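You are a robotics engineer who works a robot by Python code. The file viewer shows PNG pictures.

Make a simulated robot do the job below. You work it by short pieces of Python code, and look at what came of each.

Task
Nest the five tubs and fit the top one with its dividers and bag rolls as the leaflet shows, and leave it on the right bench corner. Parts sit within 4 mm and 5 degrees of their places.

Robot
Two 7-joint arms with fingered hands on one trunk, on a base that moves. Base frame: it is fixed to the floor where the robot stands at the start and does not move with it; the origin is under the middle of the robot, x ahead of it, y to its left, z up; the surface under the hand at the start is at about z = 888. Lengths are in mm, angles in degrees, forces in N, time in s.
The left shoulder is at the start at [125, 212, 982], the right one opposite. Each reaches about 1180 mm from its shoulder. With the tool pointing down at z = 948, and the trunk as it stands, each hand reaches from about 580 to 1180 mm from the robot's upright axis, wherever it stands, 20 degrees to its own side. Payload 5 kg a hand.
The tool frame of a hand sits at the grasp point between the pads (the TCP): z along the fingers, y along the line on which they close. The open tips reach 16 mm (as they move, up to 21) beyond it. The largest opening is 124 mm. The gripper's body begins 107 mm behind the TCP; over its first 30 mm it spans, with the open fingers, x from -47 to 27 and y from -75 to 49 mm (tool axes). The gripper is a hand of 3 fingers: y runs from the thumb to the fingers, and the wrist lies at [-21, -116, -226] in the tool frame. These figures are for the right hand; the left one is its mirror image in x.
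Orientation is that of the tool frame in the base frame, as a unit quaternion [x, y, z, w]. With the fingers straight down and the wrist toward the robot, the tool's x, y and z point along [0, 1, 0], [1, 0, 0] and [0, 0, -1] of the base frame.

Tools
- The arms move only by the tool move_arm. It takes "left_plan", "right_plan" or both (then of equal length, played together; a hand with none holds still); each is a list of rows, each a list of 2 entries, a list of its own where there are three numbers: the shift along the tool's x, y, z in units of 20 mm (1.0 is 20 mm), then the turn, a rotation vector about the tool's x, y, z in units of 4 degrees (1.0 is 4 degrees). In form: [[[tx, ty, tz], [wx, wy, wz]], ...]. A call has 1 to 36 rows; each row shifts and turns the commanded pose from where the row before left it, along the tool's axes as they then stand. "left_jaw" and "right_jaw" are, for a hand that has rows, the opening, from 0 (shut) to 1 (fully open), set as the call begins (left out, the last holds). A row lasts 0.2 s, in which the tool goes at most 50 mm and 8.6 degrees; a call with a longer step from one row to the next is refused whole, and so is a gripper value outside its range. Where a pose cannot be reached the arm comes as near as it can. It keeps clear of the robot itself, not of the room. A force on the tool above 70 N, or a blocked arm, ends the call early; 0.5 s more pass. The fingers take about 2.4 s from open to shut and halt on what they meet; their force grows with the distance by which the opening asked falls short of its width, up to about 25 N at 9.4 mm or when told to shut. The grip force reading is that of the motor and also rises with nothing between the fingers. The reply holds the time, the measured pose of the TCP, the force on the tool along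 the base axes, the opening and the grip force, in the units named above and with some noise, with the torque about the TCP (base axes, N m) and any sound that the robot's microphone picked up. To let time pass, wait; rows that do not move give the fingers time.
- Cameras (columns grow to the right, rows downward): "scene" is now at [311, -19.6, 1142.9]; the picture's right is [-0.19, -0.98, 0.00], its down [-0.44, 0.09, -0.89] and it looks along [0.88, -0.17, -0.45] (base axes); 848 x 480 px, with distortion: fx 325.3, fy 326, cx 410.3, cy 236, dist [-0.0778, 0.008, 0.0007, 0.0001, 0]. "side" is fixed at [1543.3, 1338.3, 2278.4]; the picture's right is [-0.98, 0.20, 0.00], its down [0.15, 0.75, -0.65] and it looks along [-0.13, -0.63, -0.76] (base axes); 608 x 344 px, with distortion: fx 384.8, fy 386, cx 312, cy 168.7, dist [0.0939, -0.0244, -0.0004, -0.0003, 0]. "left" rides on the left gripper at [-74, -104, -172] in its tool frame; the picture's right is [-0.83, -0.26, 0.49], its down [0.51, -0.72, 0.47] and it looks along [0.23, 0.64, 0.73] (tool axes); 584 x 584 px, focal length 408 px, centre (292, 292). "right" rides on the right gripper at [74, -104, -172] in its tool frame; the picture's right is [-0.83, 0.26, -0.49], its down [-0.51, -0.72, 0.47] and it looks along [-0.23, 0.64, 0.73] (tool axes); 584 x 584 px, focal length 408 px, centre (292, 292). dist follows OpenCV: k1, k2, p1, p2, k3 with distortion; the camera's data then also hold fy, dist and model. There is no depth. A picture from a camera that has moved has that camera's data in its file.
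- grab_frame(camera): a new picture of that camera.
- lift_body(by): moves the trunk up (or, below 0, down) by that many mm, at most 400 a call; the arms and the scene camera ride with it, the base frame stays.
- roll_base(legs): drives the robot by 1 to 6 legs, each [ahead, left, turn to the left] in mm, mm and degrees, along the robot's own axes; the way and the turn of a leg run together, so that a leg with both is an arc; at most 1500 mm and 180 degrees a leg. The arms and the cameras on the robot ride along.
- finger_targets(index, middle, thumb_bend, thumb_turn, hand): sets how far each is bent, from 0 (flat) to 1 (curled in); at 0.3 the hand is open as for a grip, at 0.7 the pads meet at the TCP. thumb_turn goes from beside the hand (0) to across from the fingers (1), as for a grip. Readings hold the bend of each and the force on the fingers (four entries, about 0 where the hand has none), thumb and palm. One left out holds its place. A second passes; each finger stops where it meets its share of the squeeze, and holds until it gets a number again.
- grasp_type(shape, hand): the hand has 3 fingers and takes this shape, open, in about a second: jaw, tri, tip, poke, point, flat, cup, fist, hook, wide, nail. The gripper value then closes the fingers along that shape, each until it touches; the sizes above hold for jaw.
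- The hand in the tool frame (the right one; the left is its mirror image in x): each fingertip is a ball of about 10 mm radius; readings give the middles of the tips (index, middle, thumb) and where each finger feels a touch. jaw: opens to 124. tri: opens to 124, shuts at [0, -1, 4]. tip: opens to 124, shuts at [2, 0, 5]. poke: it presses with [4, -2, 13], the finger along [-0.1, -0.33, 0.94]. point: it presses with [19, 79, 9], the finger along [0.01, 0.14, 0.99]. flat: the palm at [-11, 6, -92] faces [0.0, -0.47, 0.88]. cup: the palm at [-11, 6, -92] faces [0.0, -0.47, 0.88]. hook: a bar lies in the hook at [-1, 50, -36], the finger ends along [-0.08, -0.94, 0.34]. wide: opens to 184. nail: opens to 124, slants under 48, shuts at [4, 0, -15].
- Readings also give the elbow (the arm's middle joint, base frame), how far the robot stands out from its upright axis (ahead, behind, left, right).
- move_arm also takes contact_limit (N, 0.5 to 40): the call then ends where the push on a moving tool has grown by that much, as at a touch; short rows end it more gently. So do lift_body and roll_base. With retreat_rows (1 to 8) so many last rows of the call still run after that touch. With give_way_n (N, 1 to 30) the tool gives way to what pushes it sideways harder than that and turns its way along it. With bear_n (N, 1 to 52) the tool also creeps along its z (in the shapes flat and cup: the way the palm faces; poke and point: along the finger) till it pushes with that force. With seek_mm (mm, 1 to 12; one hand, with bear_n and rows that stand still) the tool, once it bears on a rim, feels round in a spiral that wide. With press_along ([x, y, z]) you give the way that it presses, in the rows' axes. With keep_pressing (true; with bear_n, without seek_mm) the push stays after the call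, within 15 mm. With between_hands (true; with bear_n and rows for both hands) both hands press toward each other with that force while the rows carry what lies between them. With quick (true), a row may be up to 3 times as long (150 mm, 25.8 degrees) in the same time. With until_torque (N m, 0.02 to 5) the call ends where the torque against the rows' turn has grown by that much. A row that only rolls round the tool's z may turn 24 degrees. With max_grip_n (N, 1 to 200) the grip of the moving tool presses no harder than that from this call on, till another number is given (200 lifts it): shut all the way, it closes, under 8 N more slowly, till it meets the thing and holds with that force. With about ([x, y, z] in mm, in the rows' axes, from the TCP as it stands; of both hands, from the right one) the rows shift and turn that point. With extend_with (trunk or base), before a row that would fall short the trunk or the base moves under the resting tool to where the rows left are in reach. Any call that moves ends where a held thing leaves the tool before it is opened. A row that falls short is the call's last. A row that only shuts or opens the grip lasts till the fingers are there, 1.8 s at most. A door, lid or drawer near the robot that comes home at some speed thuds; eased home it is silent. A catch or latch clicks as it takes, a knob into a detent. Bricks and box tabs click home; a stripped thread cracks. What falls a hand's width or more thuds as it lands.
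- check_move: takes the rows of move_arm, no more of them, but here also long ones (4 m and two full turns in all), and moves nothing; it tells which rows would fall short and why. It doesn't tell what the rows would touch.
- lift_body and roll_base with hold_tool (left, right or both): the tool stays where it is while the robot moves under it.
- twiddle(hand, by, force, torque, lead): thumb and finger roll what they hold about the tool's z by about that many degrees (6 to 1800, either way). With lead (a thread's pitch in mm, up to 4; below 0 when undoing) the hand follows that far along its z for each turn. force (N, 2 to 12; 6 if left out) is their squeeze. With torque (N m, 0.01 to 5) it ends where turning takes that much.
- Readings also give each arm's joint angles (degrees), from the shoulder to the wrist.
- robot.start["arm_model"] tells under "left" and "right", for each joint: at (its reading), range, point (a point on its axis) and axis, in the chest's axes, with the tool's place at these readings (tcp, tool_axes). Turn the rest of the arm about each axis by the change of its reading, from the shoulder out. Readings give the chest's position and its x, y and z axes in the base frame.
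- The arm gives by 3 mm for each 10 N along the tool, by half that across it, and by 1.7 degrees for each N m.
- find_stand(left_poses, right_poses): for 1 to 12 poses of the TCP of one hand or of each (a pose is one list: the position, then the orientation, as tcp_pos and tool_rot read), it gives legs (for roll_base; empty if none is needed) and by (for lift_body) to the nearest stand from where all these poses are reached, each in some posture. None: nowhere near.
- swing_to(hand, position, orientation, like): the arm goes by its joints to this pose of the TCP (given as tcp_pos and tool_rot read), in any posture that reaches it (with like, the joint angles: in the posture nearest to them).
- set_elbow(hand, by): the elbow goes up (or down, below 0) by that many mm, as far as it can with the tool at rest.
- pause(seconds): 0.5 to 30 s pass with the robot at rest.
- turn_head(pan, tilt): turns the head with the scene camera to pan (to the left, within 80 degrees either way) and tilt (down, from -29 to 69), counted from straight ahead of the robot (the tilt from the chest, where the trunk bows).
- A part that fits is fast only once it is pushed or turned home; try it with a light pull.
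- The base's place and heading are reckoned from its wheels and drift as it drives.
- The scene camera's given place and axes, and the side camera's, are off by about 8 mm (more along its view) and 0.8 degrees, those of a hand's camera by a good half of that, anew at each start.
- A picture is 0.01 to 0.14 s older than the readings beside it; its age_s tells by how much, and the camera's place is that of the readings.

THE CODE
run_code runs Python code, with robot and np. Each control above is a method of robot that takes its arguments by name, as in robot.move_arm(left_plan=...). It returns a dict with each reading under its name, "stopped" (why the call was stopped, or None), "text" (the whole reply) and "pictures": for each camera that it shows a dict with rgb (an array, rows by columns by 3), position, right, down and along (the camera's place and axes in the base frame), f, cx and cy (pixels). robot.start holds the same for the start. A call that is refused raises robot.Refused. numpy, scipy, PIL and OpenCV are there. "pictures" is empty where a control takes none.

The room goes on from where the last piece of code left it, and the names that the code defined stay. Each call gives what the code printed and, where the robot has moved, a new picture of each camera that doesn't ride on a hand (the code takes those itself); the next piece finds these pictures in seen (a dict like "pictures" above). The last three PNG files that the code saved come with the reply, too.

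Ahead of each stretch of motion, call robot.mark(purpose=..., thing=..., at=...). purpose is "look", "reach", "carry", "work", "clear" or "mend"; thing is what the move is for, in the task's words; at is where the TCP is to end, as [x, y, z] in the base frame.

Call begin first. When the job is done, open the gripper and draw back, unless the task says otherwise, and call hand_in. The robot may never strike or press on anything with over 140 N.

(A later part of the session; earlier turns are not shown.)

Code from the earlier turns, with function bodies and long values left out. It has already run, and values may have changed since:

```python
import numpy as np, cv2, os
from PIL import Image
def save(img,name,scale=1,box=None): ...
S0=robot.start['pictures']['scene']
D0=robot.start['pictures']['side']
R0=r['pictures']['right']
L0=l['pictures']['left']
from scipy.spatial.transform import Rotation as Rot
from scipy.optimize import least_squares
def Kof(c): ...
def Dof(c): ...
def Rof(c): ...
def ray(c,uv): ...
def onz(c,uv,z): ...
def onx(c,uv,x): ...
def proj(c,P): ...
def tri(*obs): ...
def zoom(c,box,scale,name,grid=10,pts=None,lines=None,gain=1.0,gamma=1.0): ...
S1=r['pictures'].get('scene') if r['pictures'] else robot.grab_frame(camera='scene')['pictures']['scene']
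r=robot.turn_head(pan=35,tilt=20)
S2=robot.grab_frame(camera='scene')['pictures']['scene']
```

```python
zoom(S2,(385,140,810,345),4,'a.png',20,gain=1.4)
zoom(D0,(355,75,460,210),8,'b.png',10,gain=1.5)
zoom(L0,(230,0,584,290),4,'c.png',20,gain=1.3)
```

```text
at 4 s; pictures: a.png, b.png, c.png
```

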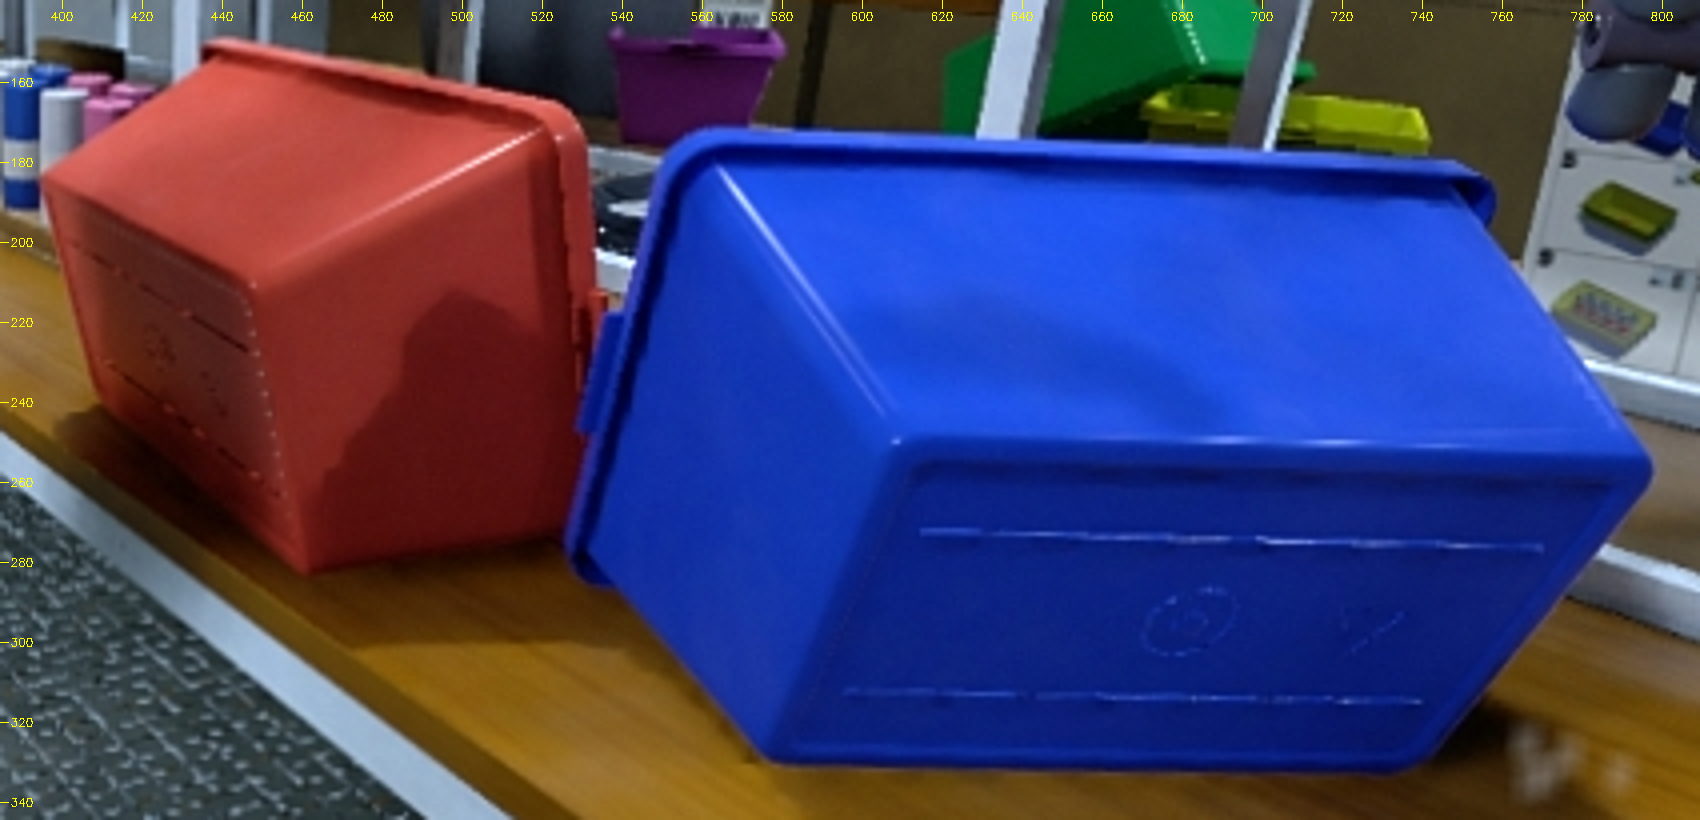

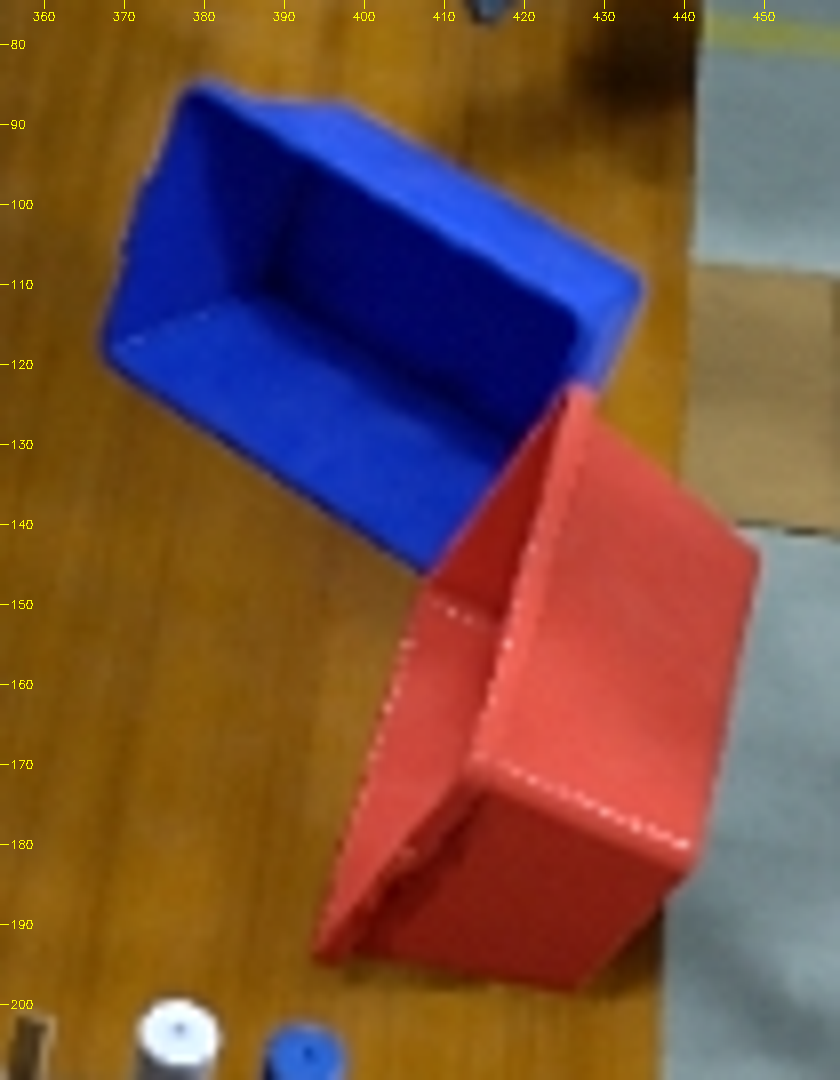

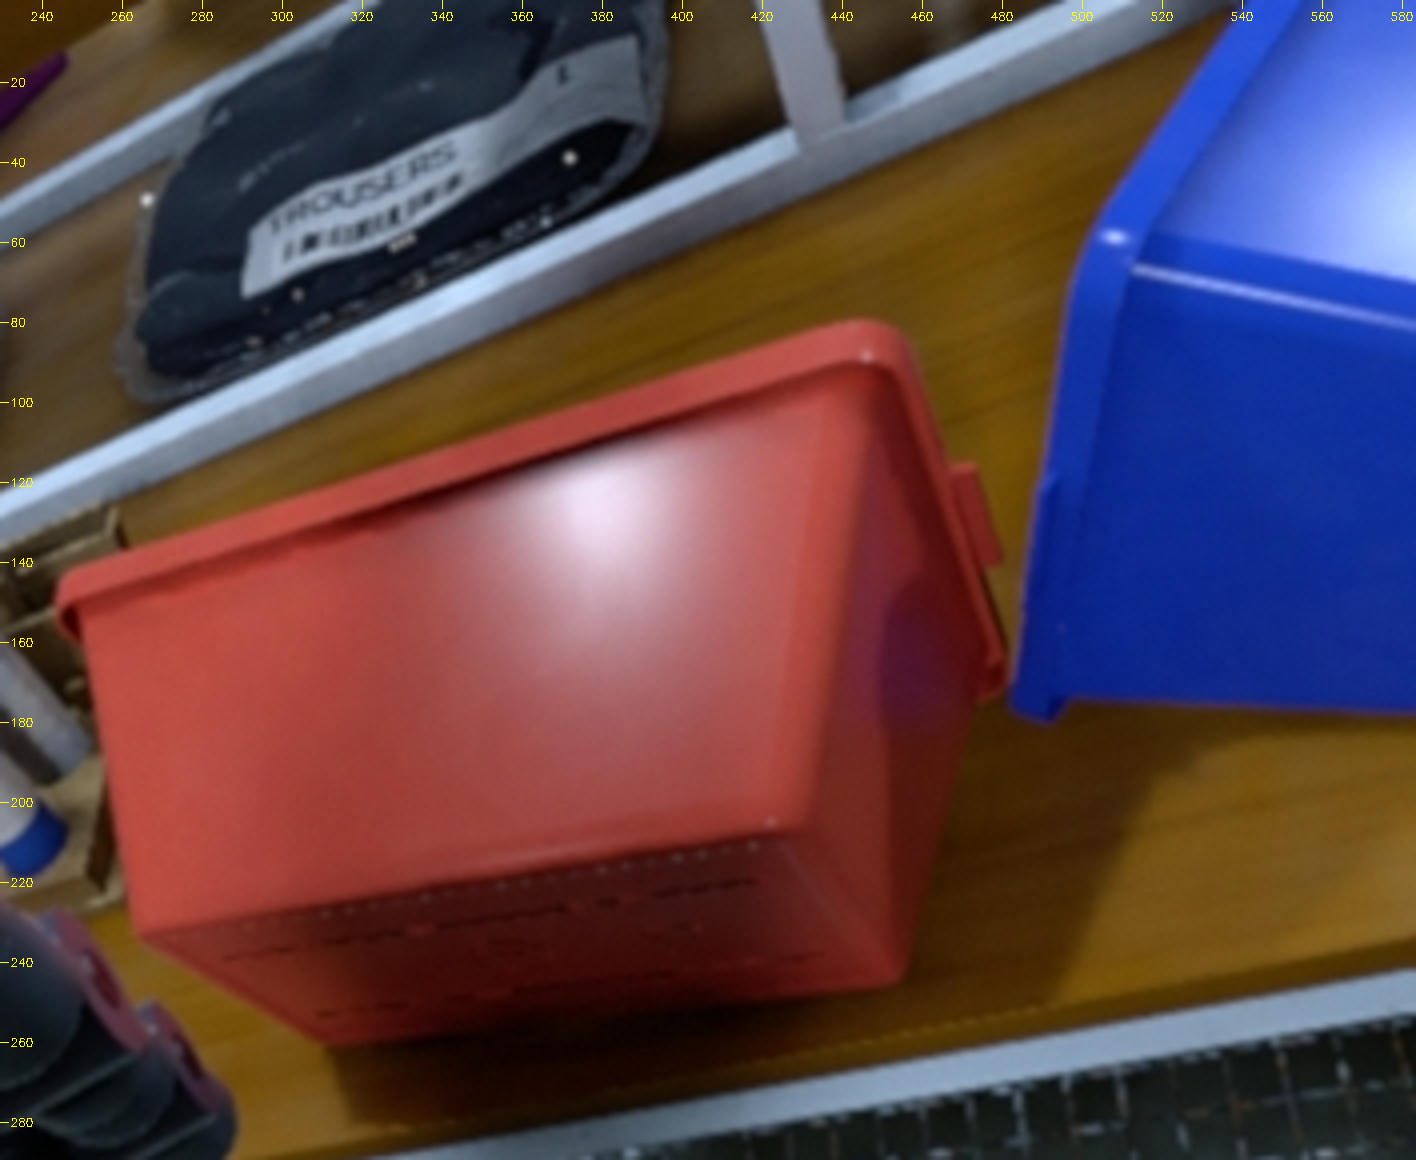

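```python
def cmask(c,col):
    h=cv2.cvtColor(c['rgb'].astype(np.uint8),cv2.COLOR_RGB2HSV).astype(int)
    H,S,V=h[...,0],h[...,1],h[...,2]
    if col=='blue': m=(H>105)&(H<128)&(S>110)&(V>35)
    if col=='red': m=((H<6)|(H>172))&(S>90)&(V>35)
    if col=='green': m=(H>55)&(H<85)&(S>130)&(V>20)
    if col=='mag': m=(H>138)&(H<165)&(S>110)&(V>20)
    if col=='olive': m=(H>26)&(H<42)&(S>190)&(V>20)
    return m.astype(np.uint8)
def contour(c,col,excl=(),minarea=150,step=2,roi=None,only_big=True):
    m=cmask(c,col)
    if roi is not None:
        mm=np.zeros_like(m); mm[roi[1]:roi[3],roi[0]:roi[2]]=1; m=m*mm
    m=cv2.morphologyEx(m,cv2.MORPH_OPEN,np.ones((2,2),np.uint8),anchor=(0,0)) if False else m
    up=cv2.resize(cv2.GaussianBlur(m.astype(np.float32),(0,0),0.7),None,fx=3,fy=3,interpolation=cv2.INTER_LINEAR)
    cs,_=cv2.findContours((up>0.5).astype(np.uint8),cv2.RETR_EXTERNAL,cv2.CHAIN_APPROX_NONE)
    cs=[q for q in cs if cv2.contourArea(q)>minarea*9]
    if only_big: cs=[max(cs,key=cv2.contourArea)]
    p=np.concatenate([q[:,0,:] for q in cs]).astype(float)[::3*step]
    p=(p+.5)/3-.5
    hh,ww=m.shape
    k=(p[:,0]>2)&(p[:,1]>2)&(p[:,0]<ww-3)&(p[:,1]<hh-3)
    for b in excl: k&=~((p[:,0]>b[0])&(p[:,0]<b[2])&(p[:,1]>b[1])&(p[:,1]<b[3]))
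    return p[k]
def rrect(L,W,r,z,n=5):
    P=[]
    for sx,sy,a0 in((1,1,0),(-1,1,90),(-1,-1,180),(1,-1,270)):
        a=np.radians(a0+np.linspace(0,90,n))
        P.append(np.c_[sx*(L/2-r)+r*np.cos(a),sy*(W/2-r)+r*np.sin(a),np.full(n,z)])
    return np.concatenate(P)
def tubparts(s):
    Lb,Wb,Lt,Wt,H,rw,rh,rc,rb=s
    body=np.concatenate([rrect(Lb-4,Wb-4,max(rb-2,.5),0),rrect(Lb+1,Wb+1,rb,4),rrect(Lt,Wt,max(rc-rw,1),H)])
    rim=np.concatenate([rrect(Lt+2*rw,Wt+2*rw,rc,H-1),rrect(Lt+2*rw,Wt+2*rw,rc,H-rh)])
    return body,rim
def sdpoly(poly,p):
    a=poly; b=np.roll(poly,-1,0); e=b-a
    d=p[:,None,:]-a[None]; t=np.clip((d*e).sum(2)/((e*e).sum(1)+1e-12),0,1)
    dist=np.linalg.norm(d-t[...,None]*e,axis=2).min(1)
    cr=e[None,:,0]*d[...,1]-e[None,:,1]*d[...,0]
    ins=np.all(cr>=0,1)|np.all(cr<=0,1)
    return np.where(ins,-dist,dist)
from scipy.spatial import ConvexHull
def normp(c,uv):
    return cv2.undistortPointsIter(np.array(uv,float).reshape(-1,1,2),Kof(c),Dof(c),None,None,(cv2.TERM_CRITERIA_COUNT|cv2.TERM_CRITERIA_EPS,50,1e-9)).reshape(-1,2)
def corr(c,d):
    c2=dict(c); R=Rof(c); c2['position']=np.array(c['position'])+R@d[:3]
    R2=R@Rot.from_rotvec(np.radians(d[3:])).as_matrix()
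    c2['right'],c2['down'],c2['along']=R2[:,0],R2[:,1],R2[:,2]; return c2
def silres(c,pn,parts,Rm,t):
    out=[]; Rc=Rof(c)
    for P in parts:
        Q=(P@Rm.T+t-np.array(c['position']))@Rc; q=Q[:,:2]/np.maximum(Q[:,2:],20)
        out.append(sdpoly(q[ConvexHull(q).vertices],pn))
    return np.min(out,0)*c['f']
def sidepose(s,x,y,yaw,z0=888):
    # tub lying on its -Y long wall; opening toward yaw
    Lb,Wb,Lt,Wt,H,rw,rh,rc,rb=s
    a=np.arctan2((Wt/2+rw)-Wb/2,H-rh-3)
    o=np.array([np.cos(np.radians(yaw)),np.sin(np.radians(yaw)),0]); up=np.array([0,0,1.])
    Z=o*np.cos(a)+up*np.sin(a); Y=up*np.cos(a)-o*np.sin(a); X=np.cross(Y,Z)
    Rm=np.stack([X,Y,Z],1); t=np.array([x,y,z0])-Rm@np.array([0,-Wb/2-.5,3])
    return Rm,t
def tublines(s,Rm,t):
    Lb,Wb,Lt,Wt,H,rw,rh,rc,rb=s
    def cl(P):
        P=np.r_[P,P[:1]]; return np.concatenate([np.linspace(P[i],P[i+1],6) for i in range(len(P)-1)])
    Ls=[cl(rrect(Lb,Wb,rb,1)),cl(rrect(Lt+2*rw,Wt+2*rw,rc,H)),cl(rrect(Lt+2*rw,Wt+2*rw,rc,H-rh))]
    a=rrect(Lb,Wb,rb,1); b=rrect(Lt,Wt,max(rc-rw,1),H)
    Ls+=[np.linspace(a[i],b[i],6) for i in (2,7,12,17)]
    return [L@Rm.T+t for L in Ls]
obs=[('scene',S0,'blue',contour(S0,'blue',[(205,170,228,218)])),('scene',S2,'blue',contour(S2,'blue',[(520,212,545,252)])),
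     ('right',R0,'blue',contour(R0,'blue',[(295,205,345,290)])),('left',L0,'blue',contour(L0,'blue',[(480,112,498,160)])),('side',D0,'blue',contour(D0,'blue',[(405,121,432,150),(366,94,376,110)])),
     ('scene',S0,'red',contour(S0,'red',[(208,150,240,245)])),('scene',S2,'red',contour(S2,'red',[(520,205,545,280)])),
     ('left',L0,'red',contour(L0,'red',[(464,112,485,145)])),('side',D0,'red',contour(D0,'red'))]
obsn=[(k,c,col,normp(c,p)) for k,c,col,p in obs]
CAMS=['scene','right','left','side']
sig={'scene':[5,5,8,.5,.5,.5],'right':[3,3,4,.3,.3,.3],'left':[3,3,4,.3,.3,.3],'side':[5,5,8,.5,.5,.5]}
def unpack(x):
    sb=np.r_[x[0:5],x[10:14]]; sr=np.r_[x[5:10],x[10:14]]
    return {'blue':(sb,)+sidepose(sb,*x[14:17]),'red':(sr,)+sidepose(sr,*x[17:20])},{k:x[20+6*i:26+6*i] for i,k in enumerate(CAMS)}
def res(x):
    T,C=unpack(x); out=[]
    for k,c,col,pn in obsn:
        s,Rm,t=T[col]; out.append(silres(corr(c,C[k]),pn,tubparts(s),Rm,t)*0.5)
    out+= [C[k]/np.array(sig[k]) for k in CAMS]
    out.append((x[10:14]-[8,12,18,8])/3)
    return np.concatenate(out)
print(onz(S2,[(577,330),(738,332),(461,283),(409,241)],888))
x0=np.r_[260,160,300,200,150,260,160,300,200,150,8,12,18,8,780,20,50,730,400,-25,np.zeros(24)]
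sol=least_squares(res,x0,loss='soft_l1',f_scale=0.5,x_scale=np.r_[np.ones(20),np.tile([1,1,1,.1,.1,.1],4)],max_nfev=60)
T,C=unpack(sol.x); print(sol.x[:20]); print({k:np.round(v,2).tolist() for k,v in C.items()}); print(np.median(np.abs(sol.fun))*2)
for nm,c,k,box,sc in(('a.png',S2,'scene',(385,140,810,345),4),('b.png',D0,'side',(355,75,460,210),6),('c.png',L0,'left',(230,0,584,290),3)):
    cc=corr(c,C[k]); zoom(c,box,sc,nm,0,lines=[proj(cc,L) for col in T for L in tublines(*T[col])])
```

```text
[[ 719.4   80.2  888. ]
 [ 837.3 -118.   888. ]
 [ 750.7  271.4  888. ]
 [ 863.4  460.1  888. ]]
[239.1 141.7 291.1 192.  133.3 241.9 142.3 293.5 190.3 128.6   5.3  12.9  17.9  13.7 772.   -8.7  31.1 807.1 368.5 -32.3]
{'scene': [-7.25, 2.37, -2.61, -0.08, -0.27, -0.56], 'right': [-4.13, 4.59, 4.3, -0.22, -0.48, -0.15], 'left': [-0.95, 0.34, 1.27, 0.23, -0.35, 0.37], 'side': [-3.76, 0.72, -0.91, -0.1, -0.05, 1.04]}
0.4370238511840735
at 4 s; pictures: a.png, b.png, c.png
```

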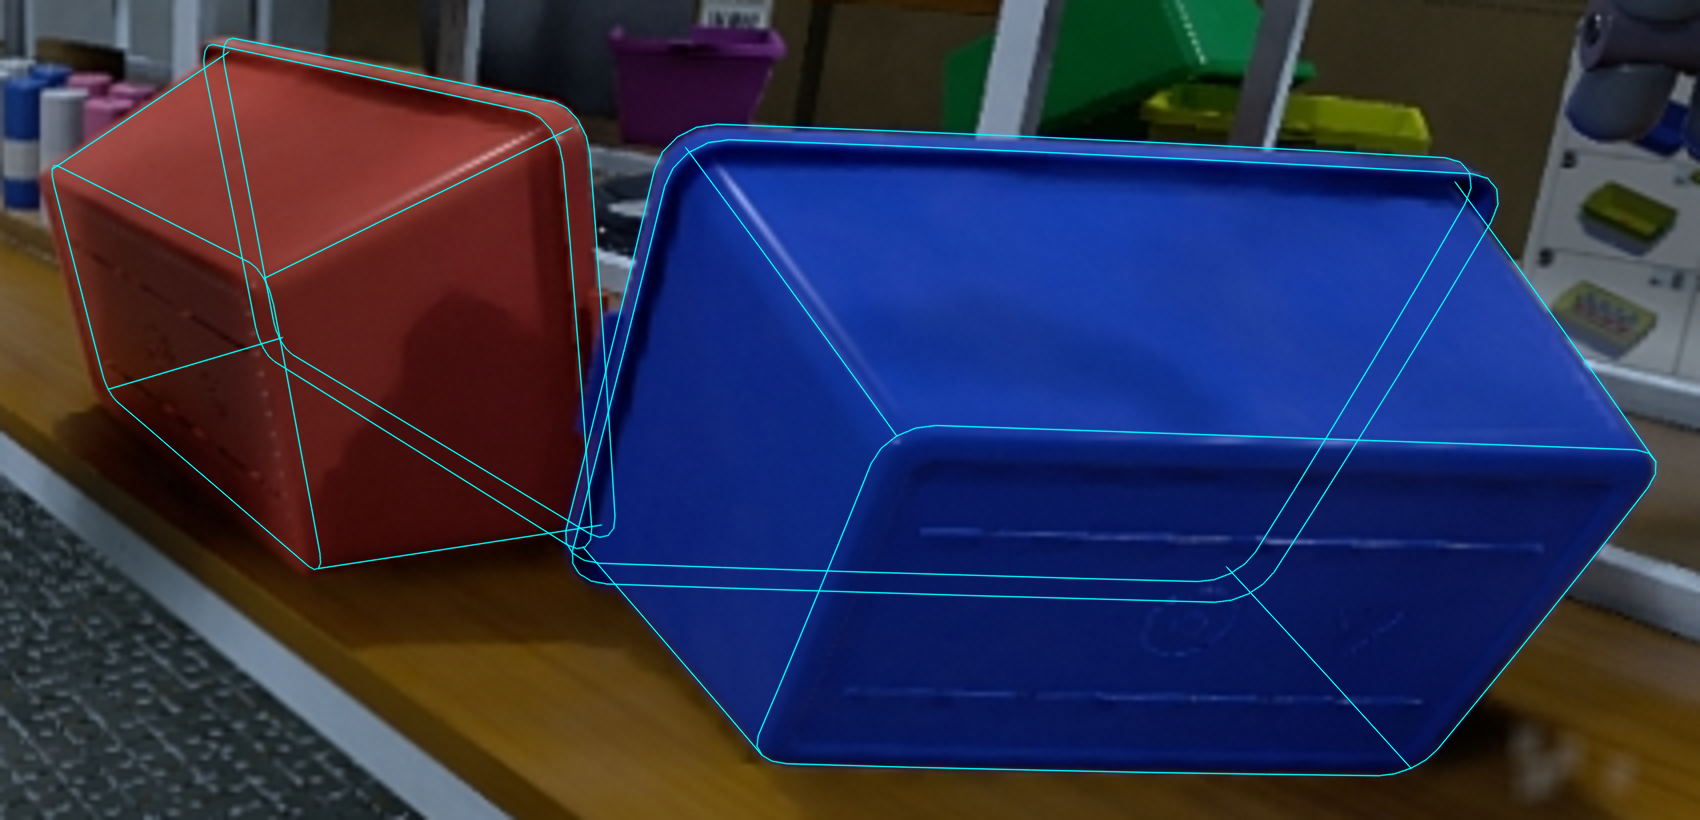

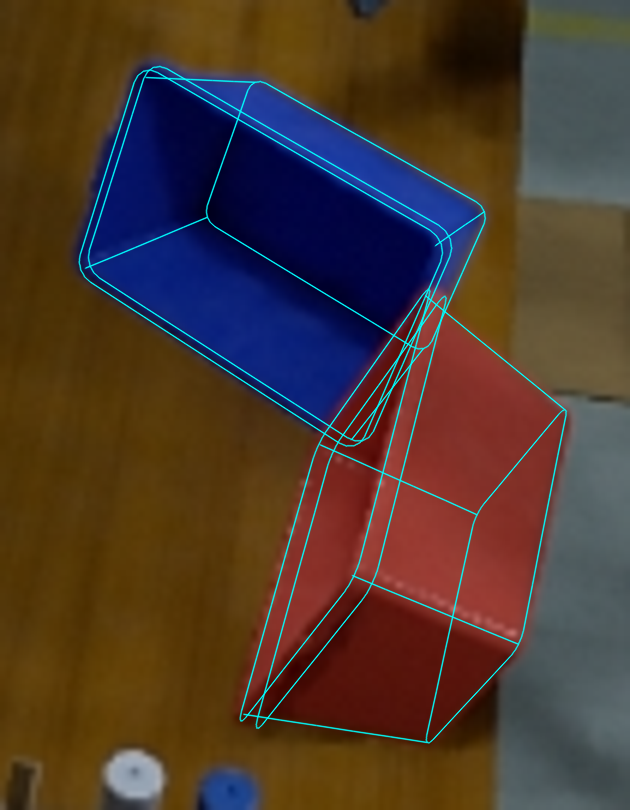

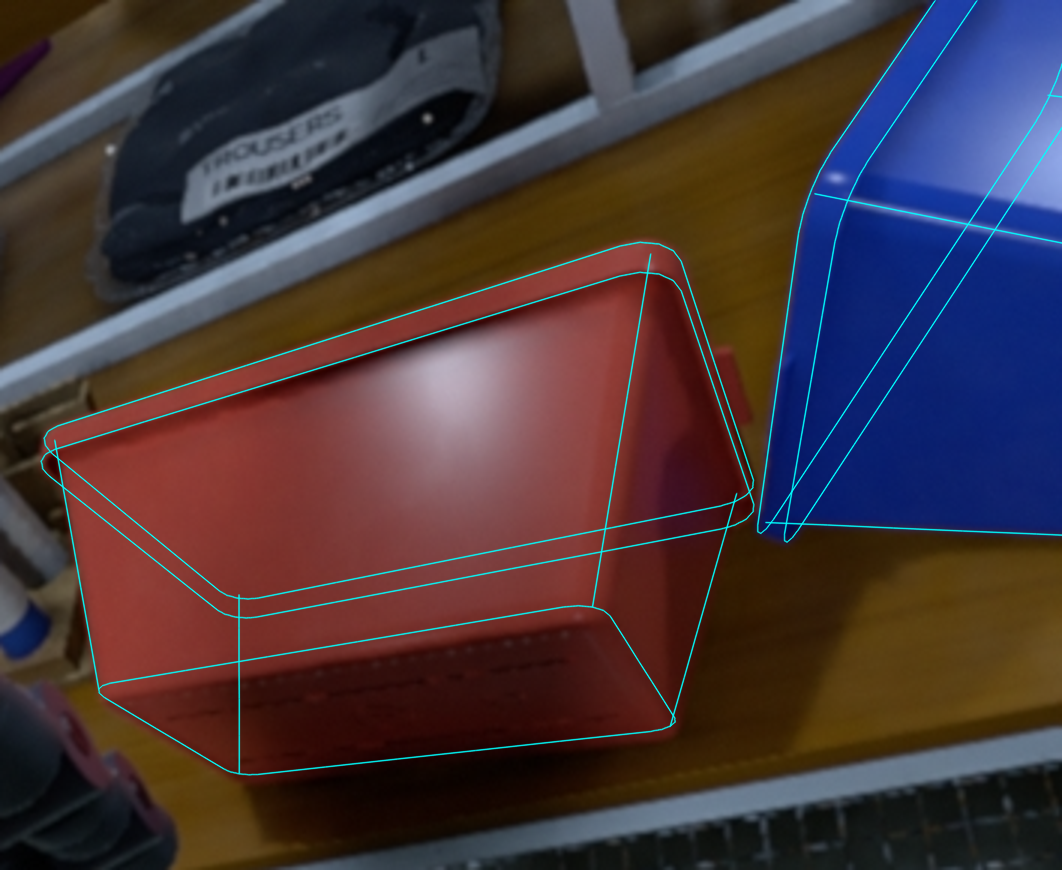

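```python
CC={k:v.copy() for k,v in C.items()}
def cam(c,k): return corr(c,CC[k])
s0,s1,s2,d0,l0,r0=cam(S0,'scene'),cam(S1,'scene'),cam(S2,'scene'),cam(D0,'side'),cam(L0,'left'),cam(R0,'right')
print(onz(s0,[(668,213),(846,420),(0,254),(424,356)],888)); print(onz(s1,[(415,280),(279,194),(30,478)],888)); print(onz(s2,[(283,167),(707,478)],888))
print(onz(d0,[(1327/3,170/3),(1082/3,153/3),(1305/3,1030/3)],888))
zoom(D0,(0,0,220,230),5,'a.png',10,gamma=0.6)
zoom(S2,(490,110,850,250),5,'b.png',10,gamma=0.7)
zoom(S0,(170,50,640,190),4,'c.png',10,gamma=0.7)
```

```text
[[ 820.4 -684.9  888. ]
 [ 379.3 -424.6  888. ]
 [ 863.9  611.   888. ]
 [ 539.   -71.2  888. ]]
[[ 378.2 -450.1  888. ]
 [ 815.8 -681.6  888. ]
 [ 554.8  -90.6  888. ]]
[[1369.9 1717.   888. ]
 [ 557.   -46.6  888. ]]
[[ 355.5 -498.7  888. ]
 [ 814.4 -678.9  888. ]
 [1075.5 1027.4  888. ]]
at 4 s; pictures: a.png, b.png, c.png
```

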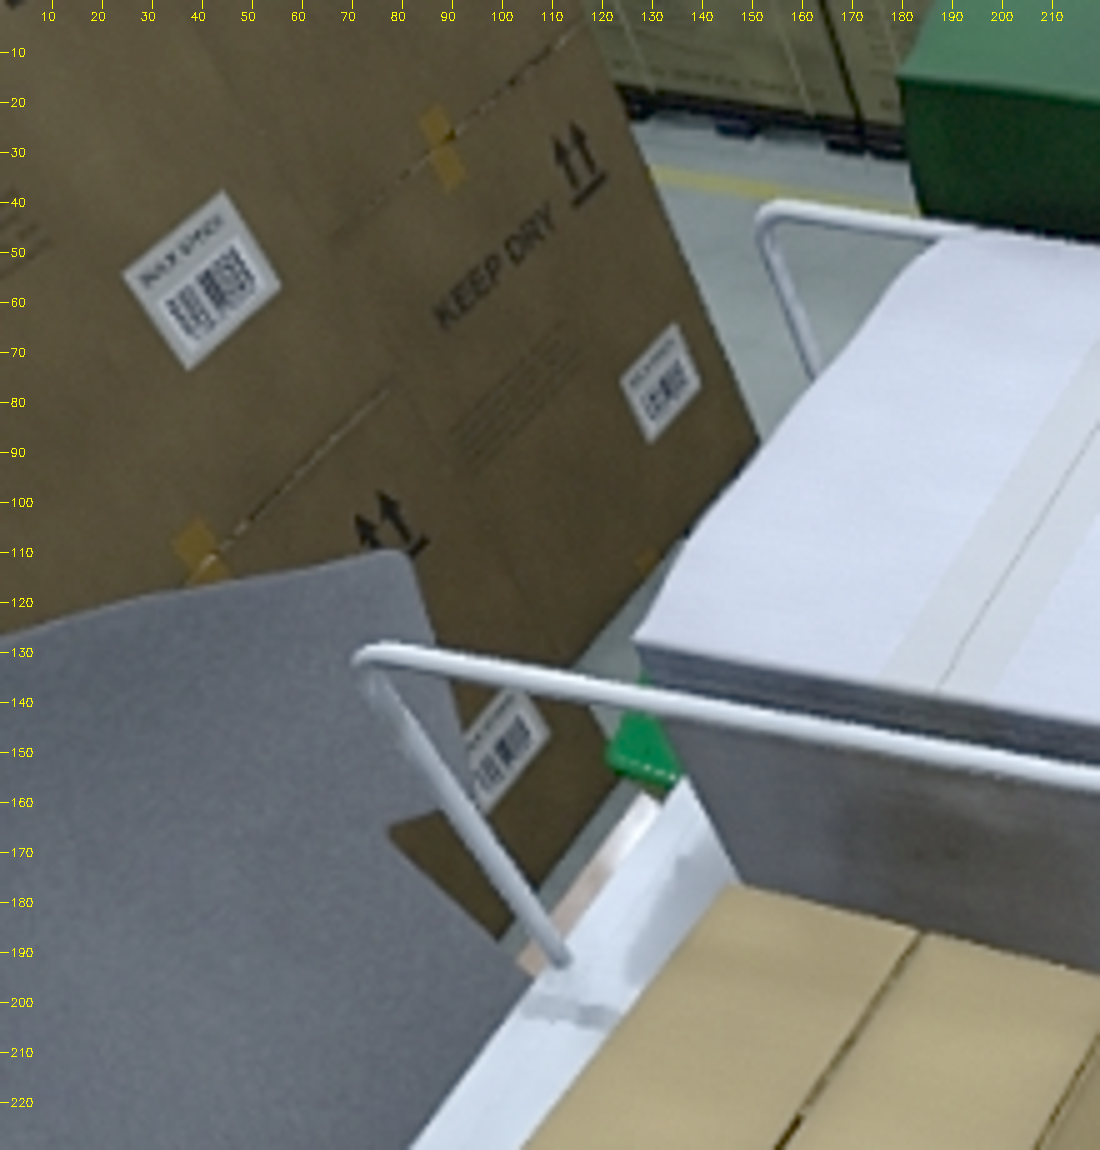

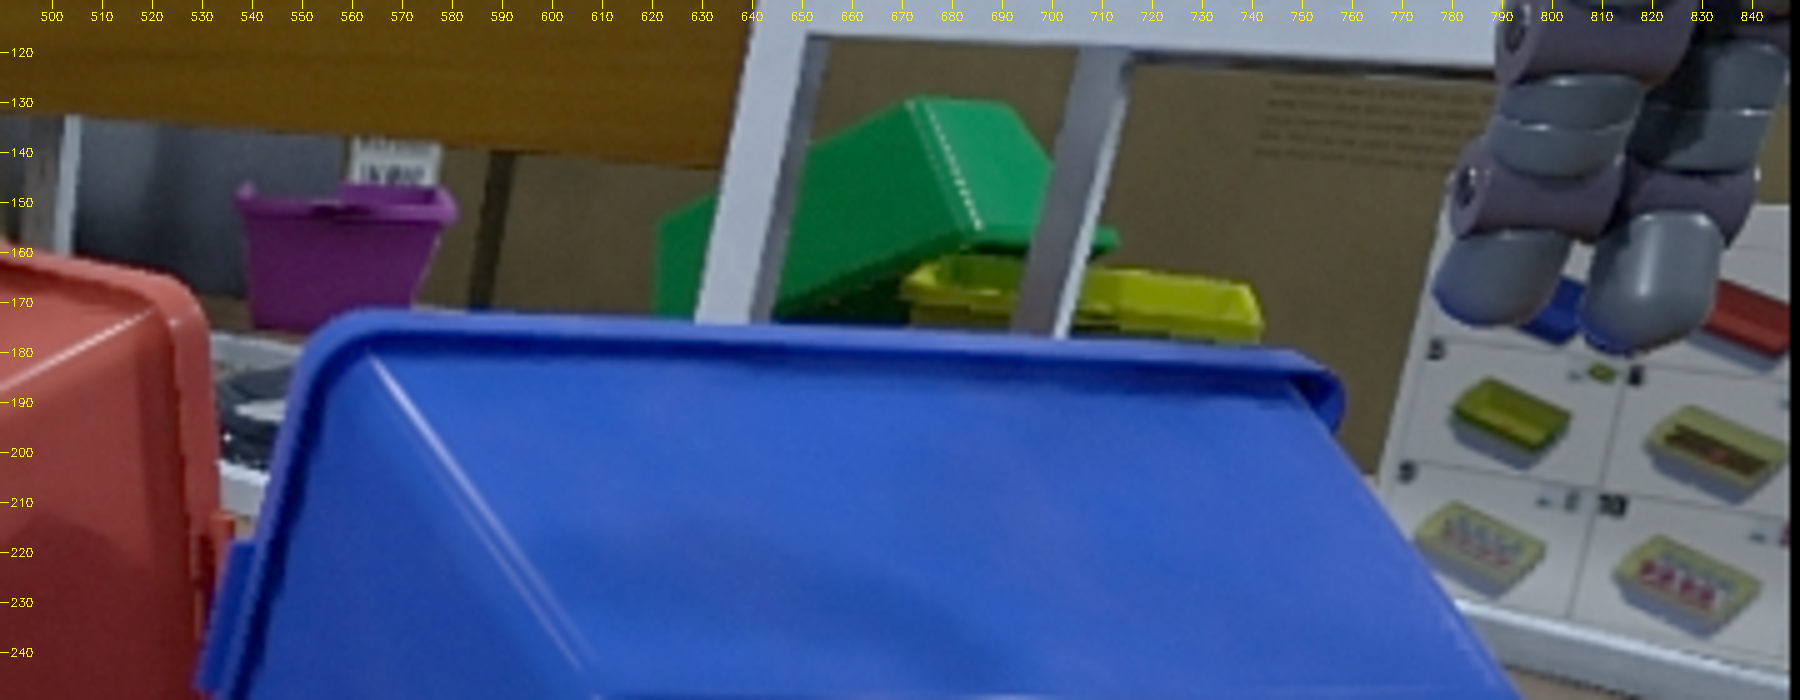

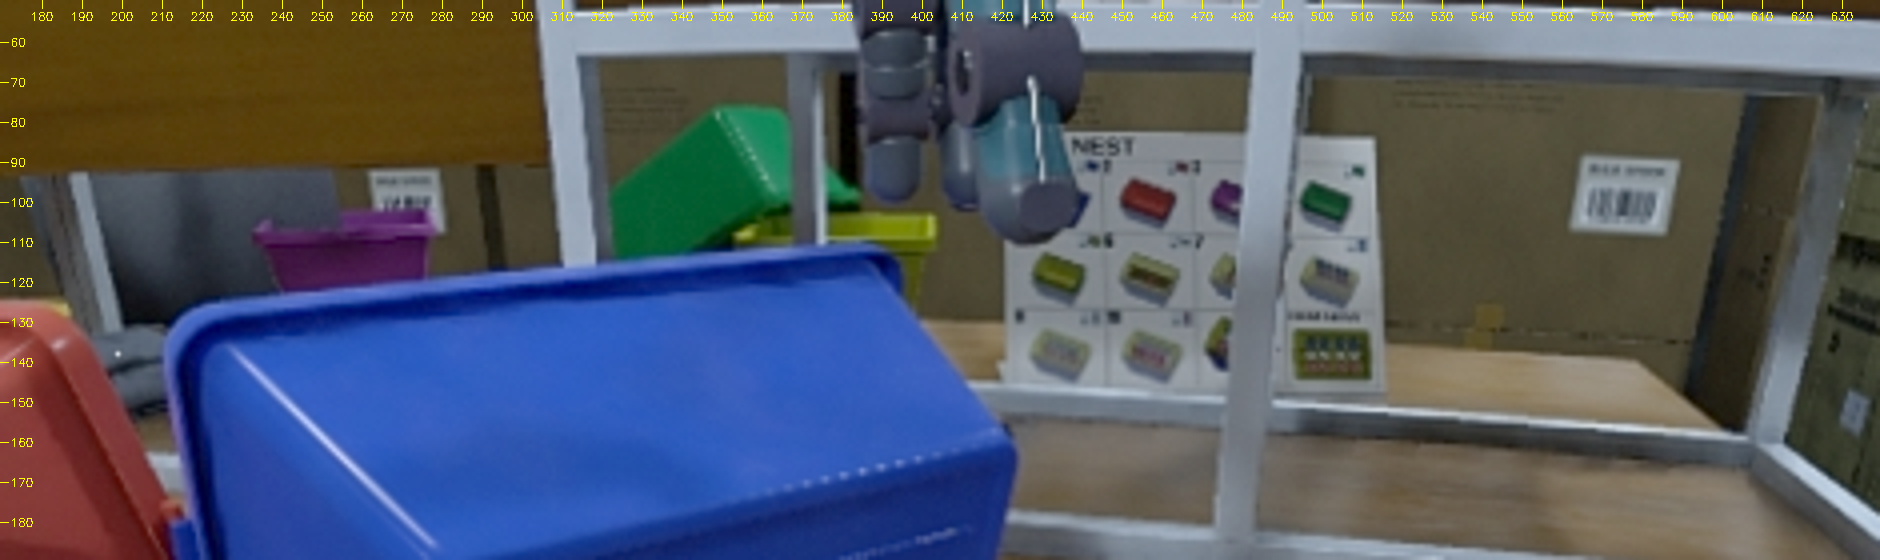

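```python
A0=np.array([375.,-448]); B0=np.array([1075.,1027])
e=(B0-A0)/np.linalg.norm(B0-A0); TH=np.degrees(np.arctan2(e[1],e[0]))-90; print('TH',TH)
RB=Rot.from_euler('z',TH,degrees=True).as_matrix()
toB=lambda P: np.array(P,float)@RB
frB=lambda P: np.array(P,float)@RB.T
print('near bench',toB(onz(s0,[(668,213),(846,420),(0,254),(424,356)],888)),toB(onz(s1,[(415,280),(279,194),(30,478)],888)),toB(onz(s2,[(283,167),(707,478)],888)),sep='\n')
print('far corner',toB(onz(s0,[(580,139.5),(600,157),(405,130)],888)),toB(onz(d0,[(128,159),(103,191)],888)))
print('label R',[ (toB(p),e) for p,e in [tri((s0,(575.5,98)),(d0,(131.5,76.5)),(s1,(176,104)))]])
print('label L',[ (toB(p),e) for p,e in [tri((s0,(270.5,100)),(d0,(100,150)))]])
print('floor line boxes',toB(onz(d0,[(151,88),(137,106),(114,132),(125,155),(107,177),(99,187)],0)))
print('wm wall',toB(onz(d0,[(127,23),(147,26),(169,30),(447,68),(470,71)],0)), toB(onz(d0,[(131,34),(180,42),(446,79),(495,85)],0)),sep='\n')
print('magenta', toB(onz(s2,[(537,149),(581,149),(539,146),(577,146)],1023)),toB(onz(s2,[(541,175),(572,176)],888)),sep='\n')
print('olive', toB(onz(s2,[(670,164),(742,170),(738,165),(678,160)],1023)),sep='\n')
print('green', toB(onz(d0,[(121,151),(135,157)],888)))
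print('leaflet',toB(onz(s0,[(421,147),(516,149)],895)))
print('rack', toB(onz(s0,[(478,194),(665,209),(607,166),(420,152)],888)))
print('cardboard',toB(onz(d0,[(442,108),(493,113),(496,143),(441,140)],0)))
for k in T: print(k,toB(T[k][2]),toB(T[k][1][:,2])*100)
```

```text
TH -25.38790629109593
near bench
[[1034.8 -267.   888. ]
 [ 524.7 -221.   888. ]
 [ 518.5  922.4  888. ]
 [ 517.4  166.8  888. ]]
[[ 534.6 -244.4  888. ]
 [1029.2 -266.   888. ]
 [ 540.1  156.   888. ]]
[[ 501.4 2138.5  888. ]
 [ 523.2  196.7  888. ]]
far corner [[1963.1 -262.9  888. ]
 [1586.3 -258.8  888. ]
 [1932.6  579.4  888. ]] [[1976.4  868.   888. ]
 [1982.3 1063.1  888. ]]
label R [(array([2469.8, -191.7,  925.4]), [array([-23.9,  20.1]), array([  9.2, -52.9]), array([-21.3,  25.4])])]
label L [(array([1775.9, 1144.5, 1128.5]), [array([ 13.4, -20. ]), array([13.6, 29. ])])]
floor line boxes [[2962.5 -614.     0. ]
 [2960.1 -357.     0. ]
 [2977.1  -19.3    0. ]
 [2756.7  193.3    0. ]
 [2767.3  422.8    0. ]
 [2770.3  519.4    0. ]]
wm wall
[[ 3742.6 -1578.7     0. ]
 [ 3507.1 -1576.4     0. ]
 [ 3243.9 -1560.5     0. ]
 [  302.5 -1504.2     0. ]
 [   93.3 -1495.4     0. ]]
[[ 3592.1 -1391.2     0. ]
 [ 3032.  -1376.      0. ]
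 [  308.2 -1329.7     0. ]
 [ -118.7 -1321.1     0. ]]
magenta
[[1508.6 1242.9 1023. ]
 [1763.2 1183.2 1023. ]
 [1669.6 1366.4 1023. ]
 [1923.2 1315.4 1023. ]]
[[1608.8 1281.   888. ]
 [1742.2 1195.3  888. ]]
olive
[[1589.1  705.6 1023. ]
 [1737.9  530.6 1023. ]
 [1930.8  592.8 1023. ]
 [1796.1  759.9 1023. ]]
green [[2035.5  828.3  888. ]
 [1951.2  849.2  888. ]]
leaflet [[1498.5  396.1  895. ]
 [1578.4   45.3  895. ]]
rack [[1032.9  150.   888. ]
 [1060.3 -271.   888. ]
 [1446.  -246.2  888. ]
 [1443.2  386.9  888. ]]
cardboard [[ 333.8 -909.4    0. ]
 [ -81.9 -927.9    0. ]
 [ -84.6 -567.1    0. ]
 [ 332.8 -512.3    0. ]]
blue [689.7 305.7 956.3] [53.4 80.7 25.1]
red [550.5 681.5 956.6] [ 96.1 -11.7  25.1]
at 4 s; pictures: none, as the robot has not moved
```

```python
def avg(camname,n=8):
    fr=[robot.grab_frame(camera=camname)['pictures'][camname] for i in range(n)]
    c=dict(fr[-1]); c['rgb']=np.clip(np.mean([f['rgb'].astype(float) for f in fr],0)+.5,0,255).astype(np.uint8); return c
zoom(S1,(0,90,125,205),9,'a.png',0,gain=1.5)
R0=avg('right')
zoom(R0,(405,65,560,180),8,'b.png',0,gain=1.8)
```

```text
at 4 s; pictures: a.png, b.png
```

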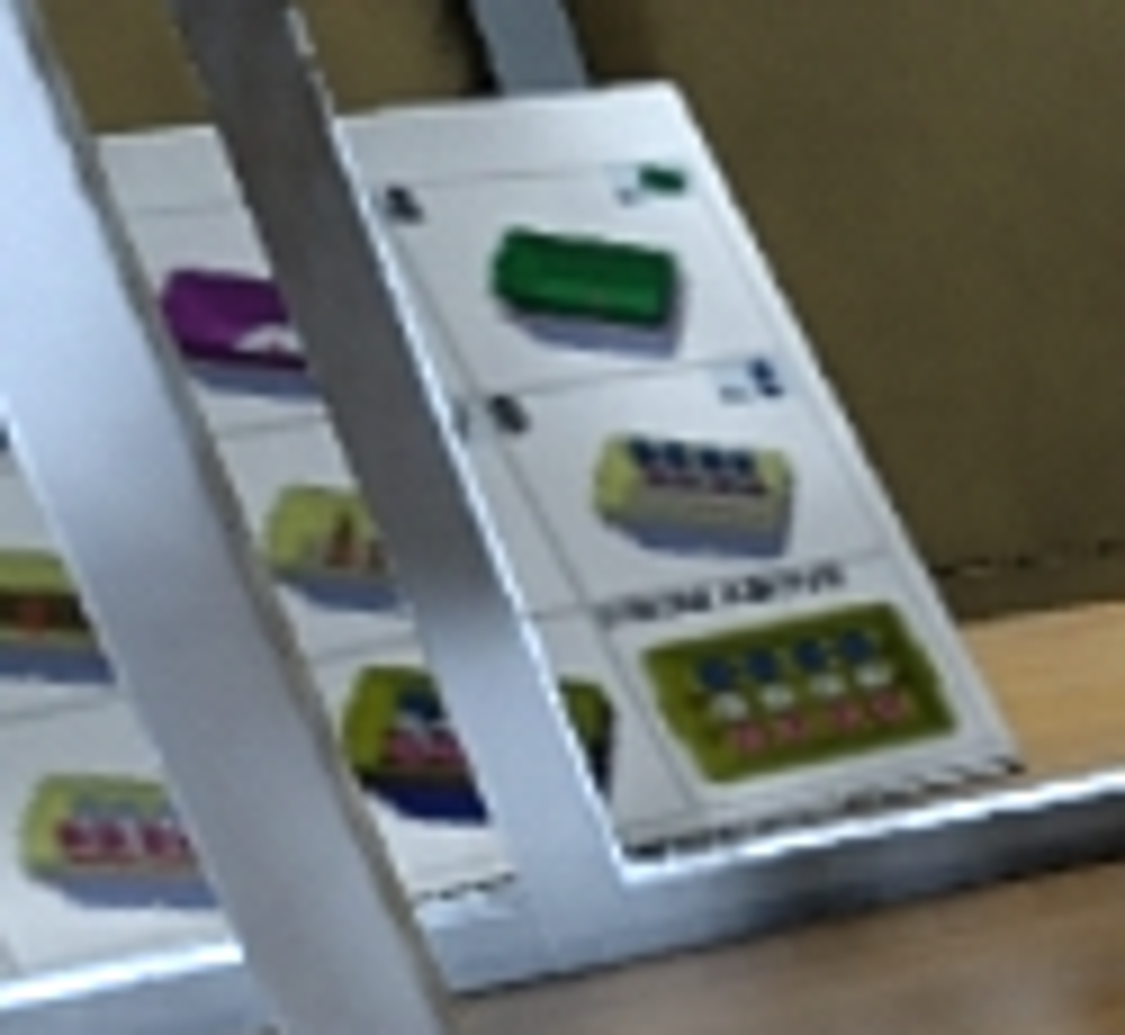

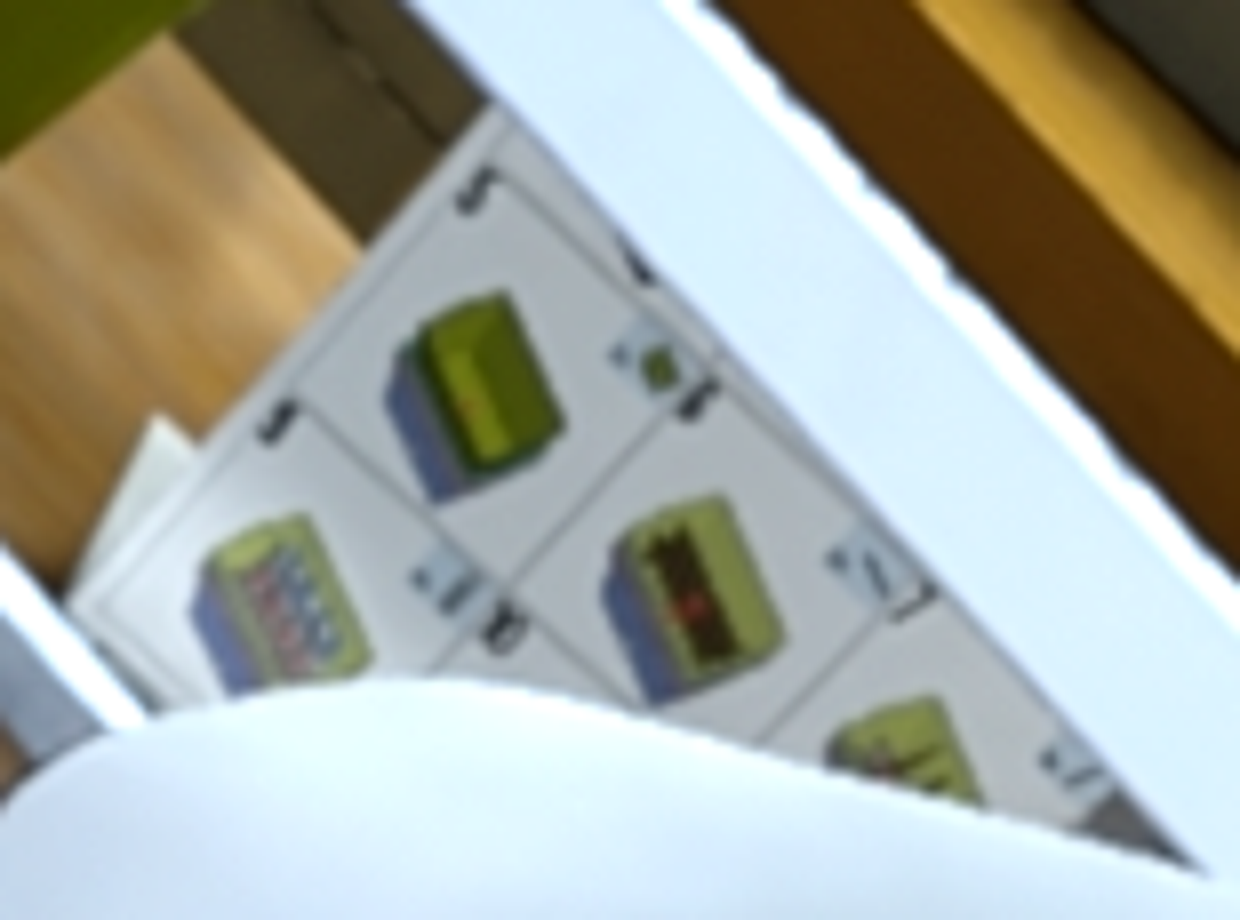

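```python
LAST={}
def upd(r):
    LAST.update({k:v for k,v in r.items() if k not in('pictures',)})
    return r
def show(r=None,hands=('left','right')):
    r=r or LAST
    print('stopped:',r.get('stopped'),'| clock',r['clock'],'| base',r['robot x, y, heading'],'| out',r['stands out'],'| trunk',r['trunk travel left (down, up)'])
    for h in hands:
        print(h,'tcpB',toB(r[h+'_tcp_pos']),'F',r[h+'_wrist_force'],'M',r[h+'_moment'],'w',r[h+'_grip_width'],'gf',r[h+'_grip_force'],'ff',r[h+'_finger forces'],'q',r[h+'_joint angles'])
    ex=[l for l in r['text'].split('\n') if not any(l.startswith(p) for p in('clock','left_tcp','right_tcp','left_tool','right_tool','left_wrist','right_wrist','left_moment','right_moment','left_grip','right_grip','left_shape','right_shape','left_bend','right_bend','left_finger','right_finger','left_joint','right_joint','left_elbow','right_elbow','trunk','robot x','stands','chest','head'))]
    if ex: print('\n'.join(ex))
robot.mark(purpose="reach",thing="blue and red tubs",at=[677,-85,1129])
r=upd(robot.lift_body(by=380,hold_tool='both')); show(); print(r['chest position'],r['chest axes'])
```

```text
stopped: None | clock 10.3 | base [2.6, -1.1, 0.2] | out [773.0, 260.0, 723.0, 592.0] | trunk [-555.0, 8.0]
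left tcpB [ 252.9  599.4 1215.3] F [0.4, -0.1, 0.4] M [0.0, 0.01, 0.0] w 123.7 gf 0.1 ff [0.0, 0.0, 0.0, 0.1, 0.0, 0.1] q [20.1, 58.9, 19.3, 132.7, 62.6, -101.2, 27.6]
right tcpB [ 648.3  214.  1128.1] F [0.3, 0.6, 0.1] M [0.03, 0.03, 0.0] w 123.8 gf 0.0 ff [0.0, 0.1, 0.1, 0.0, 0.1, 0.0] q [92.4, 43.0, -83.5, 114.6, 51.0, -81.8, 72.6]
[-6.5, 0.7, 1372.9] [[0.9864, 0.0, -0.1643], [0.0, 1.0, 0.0], [0.1643, 0.0, 0.9864]]
at 10 s; pictures: scene, side
```

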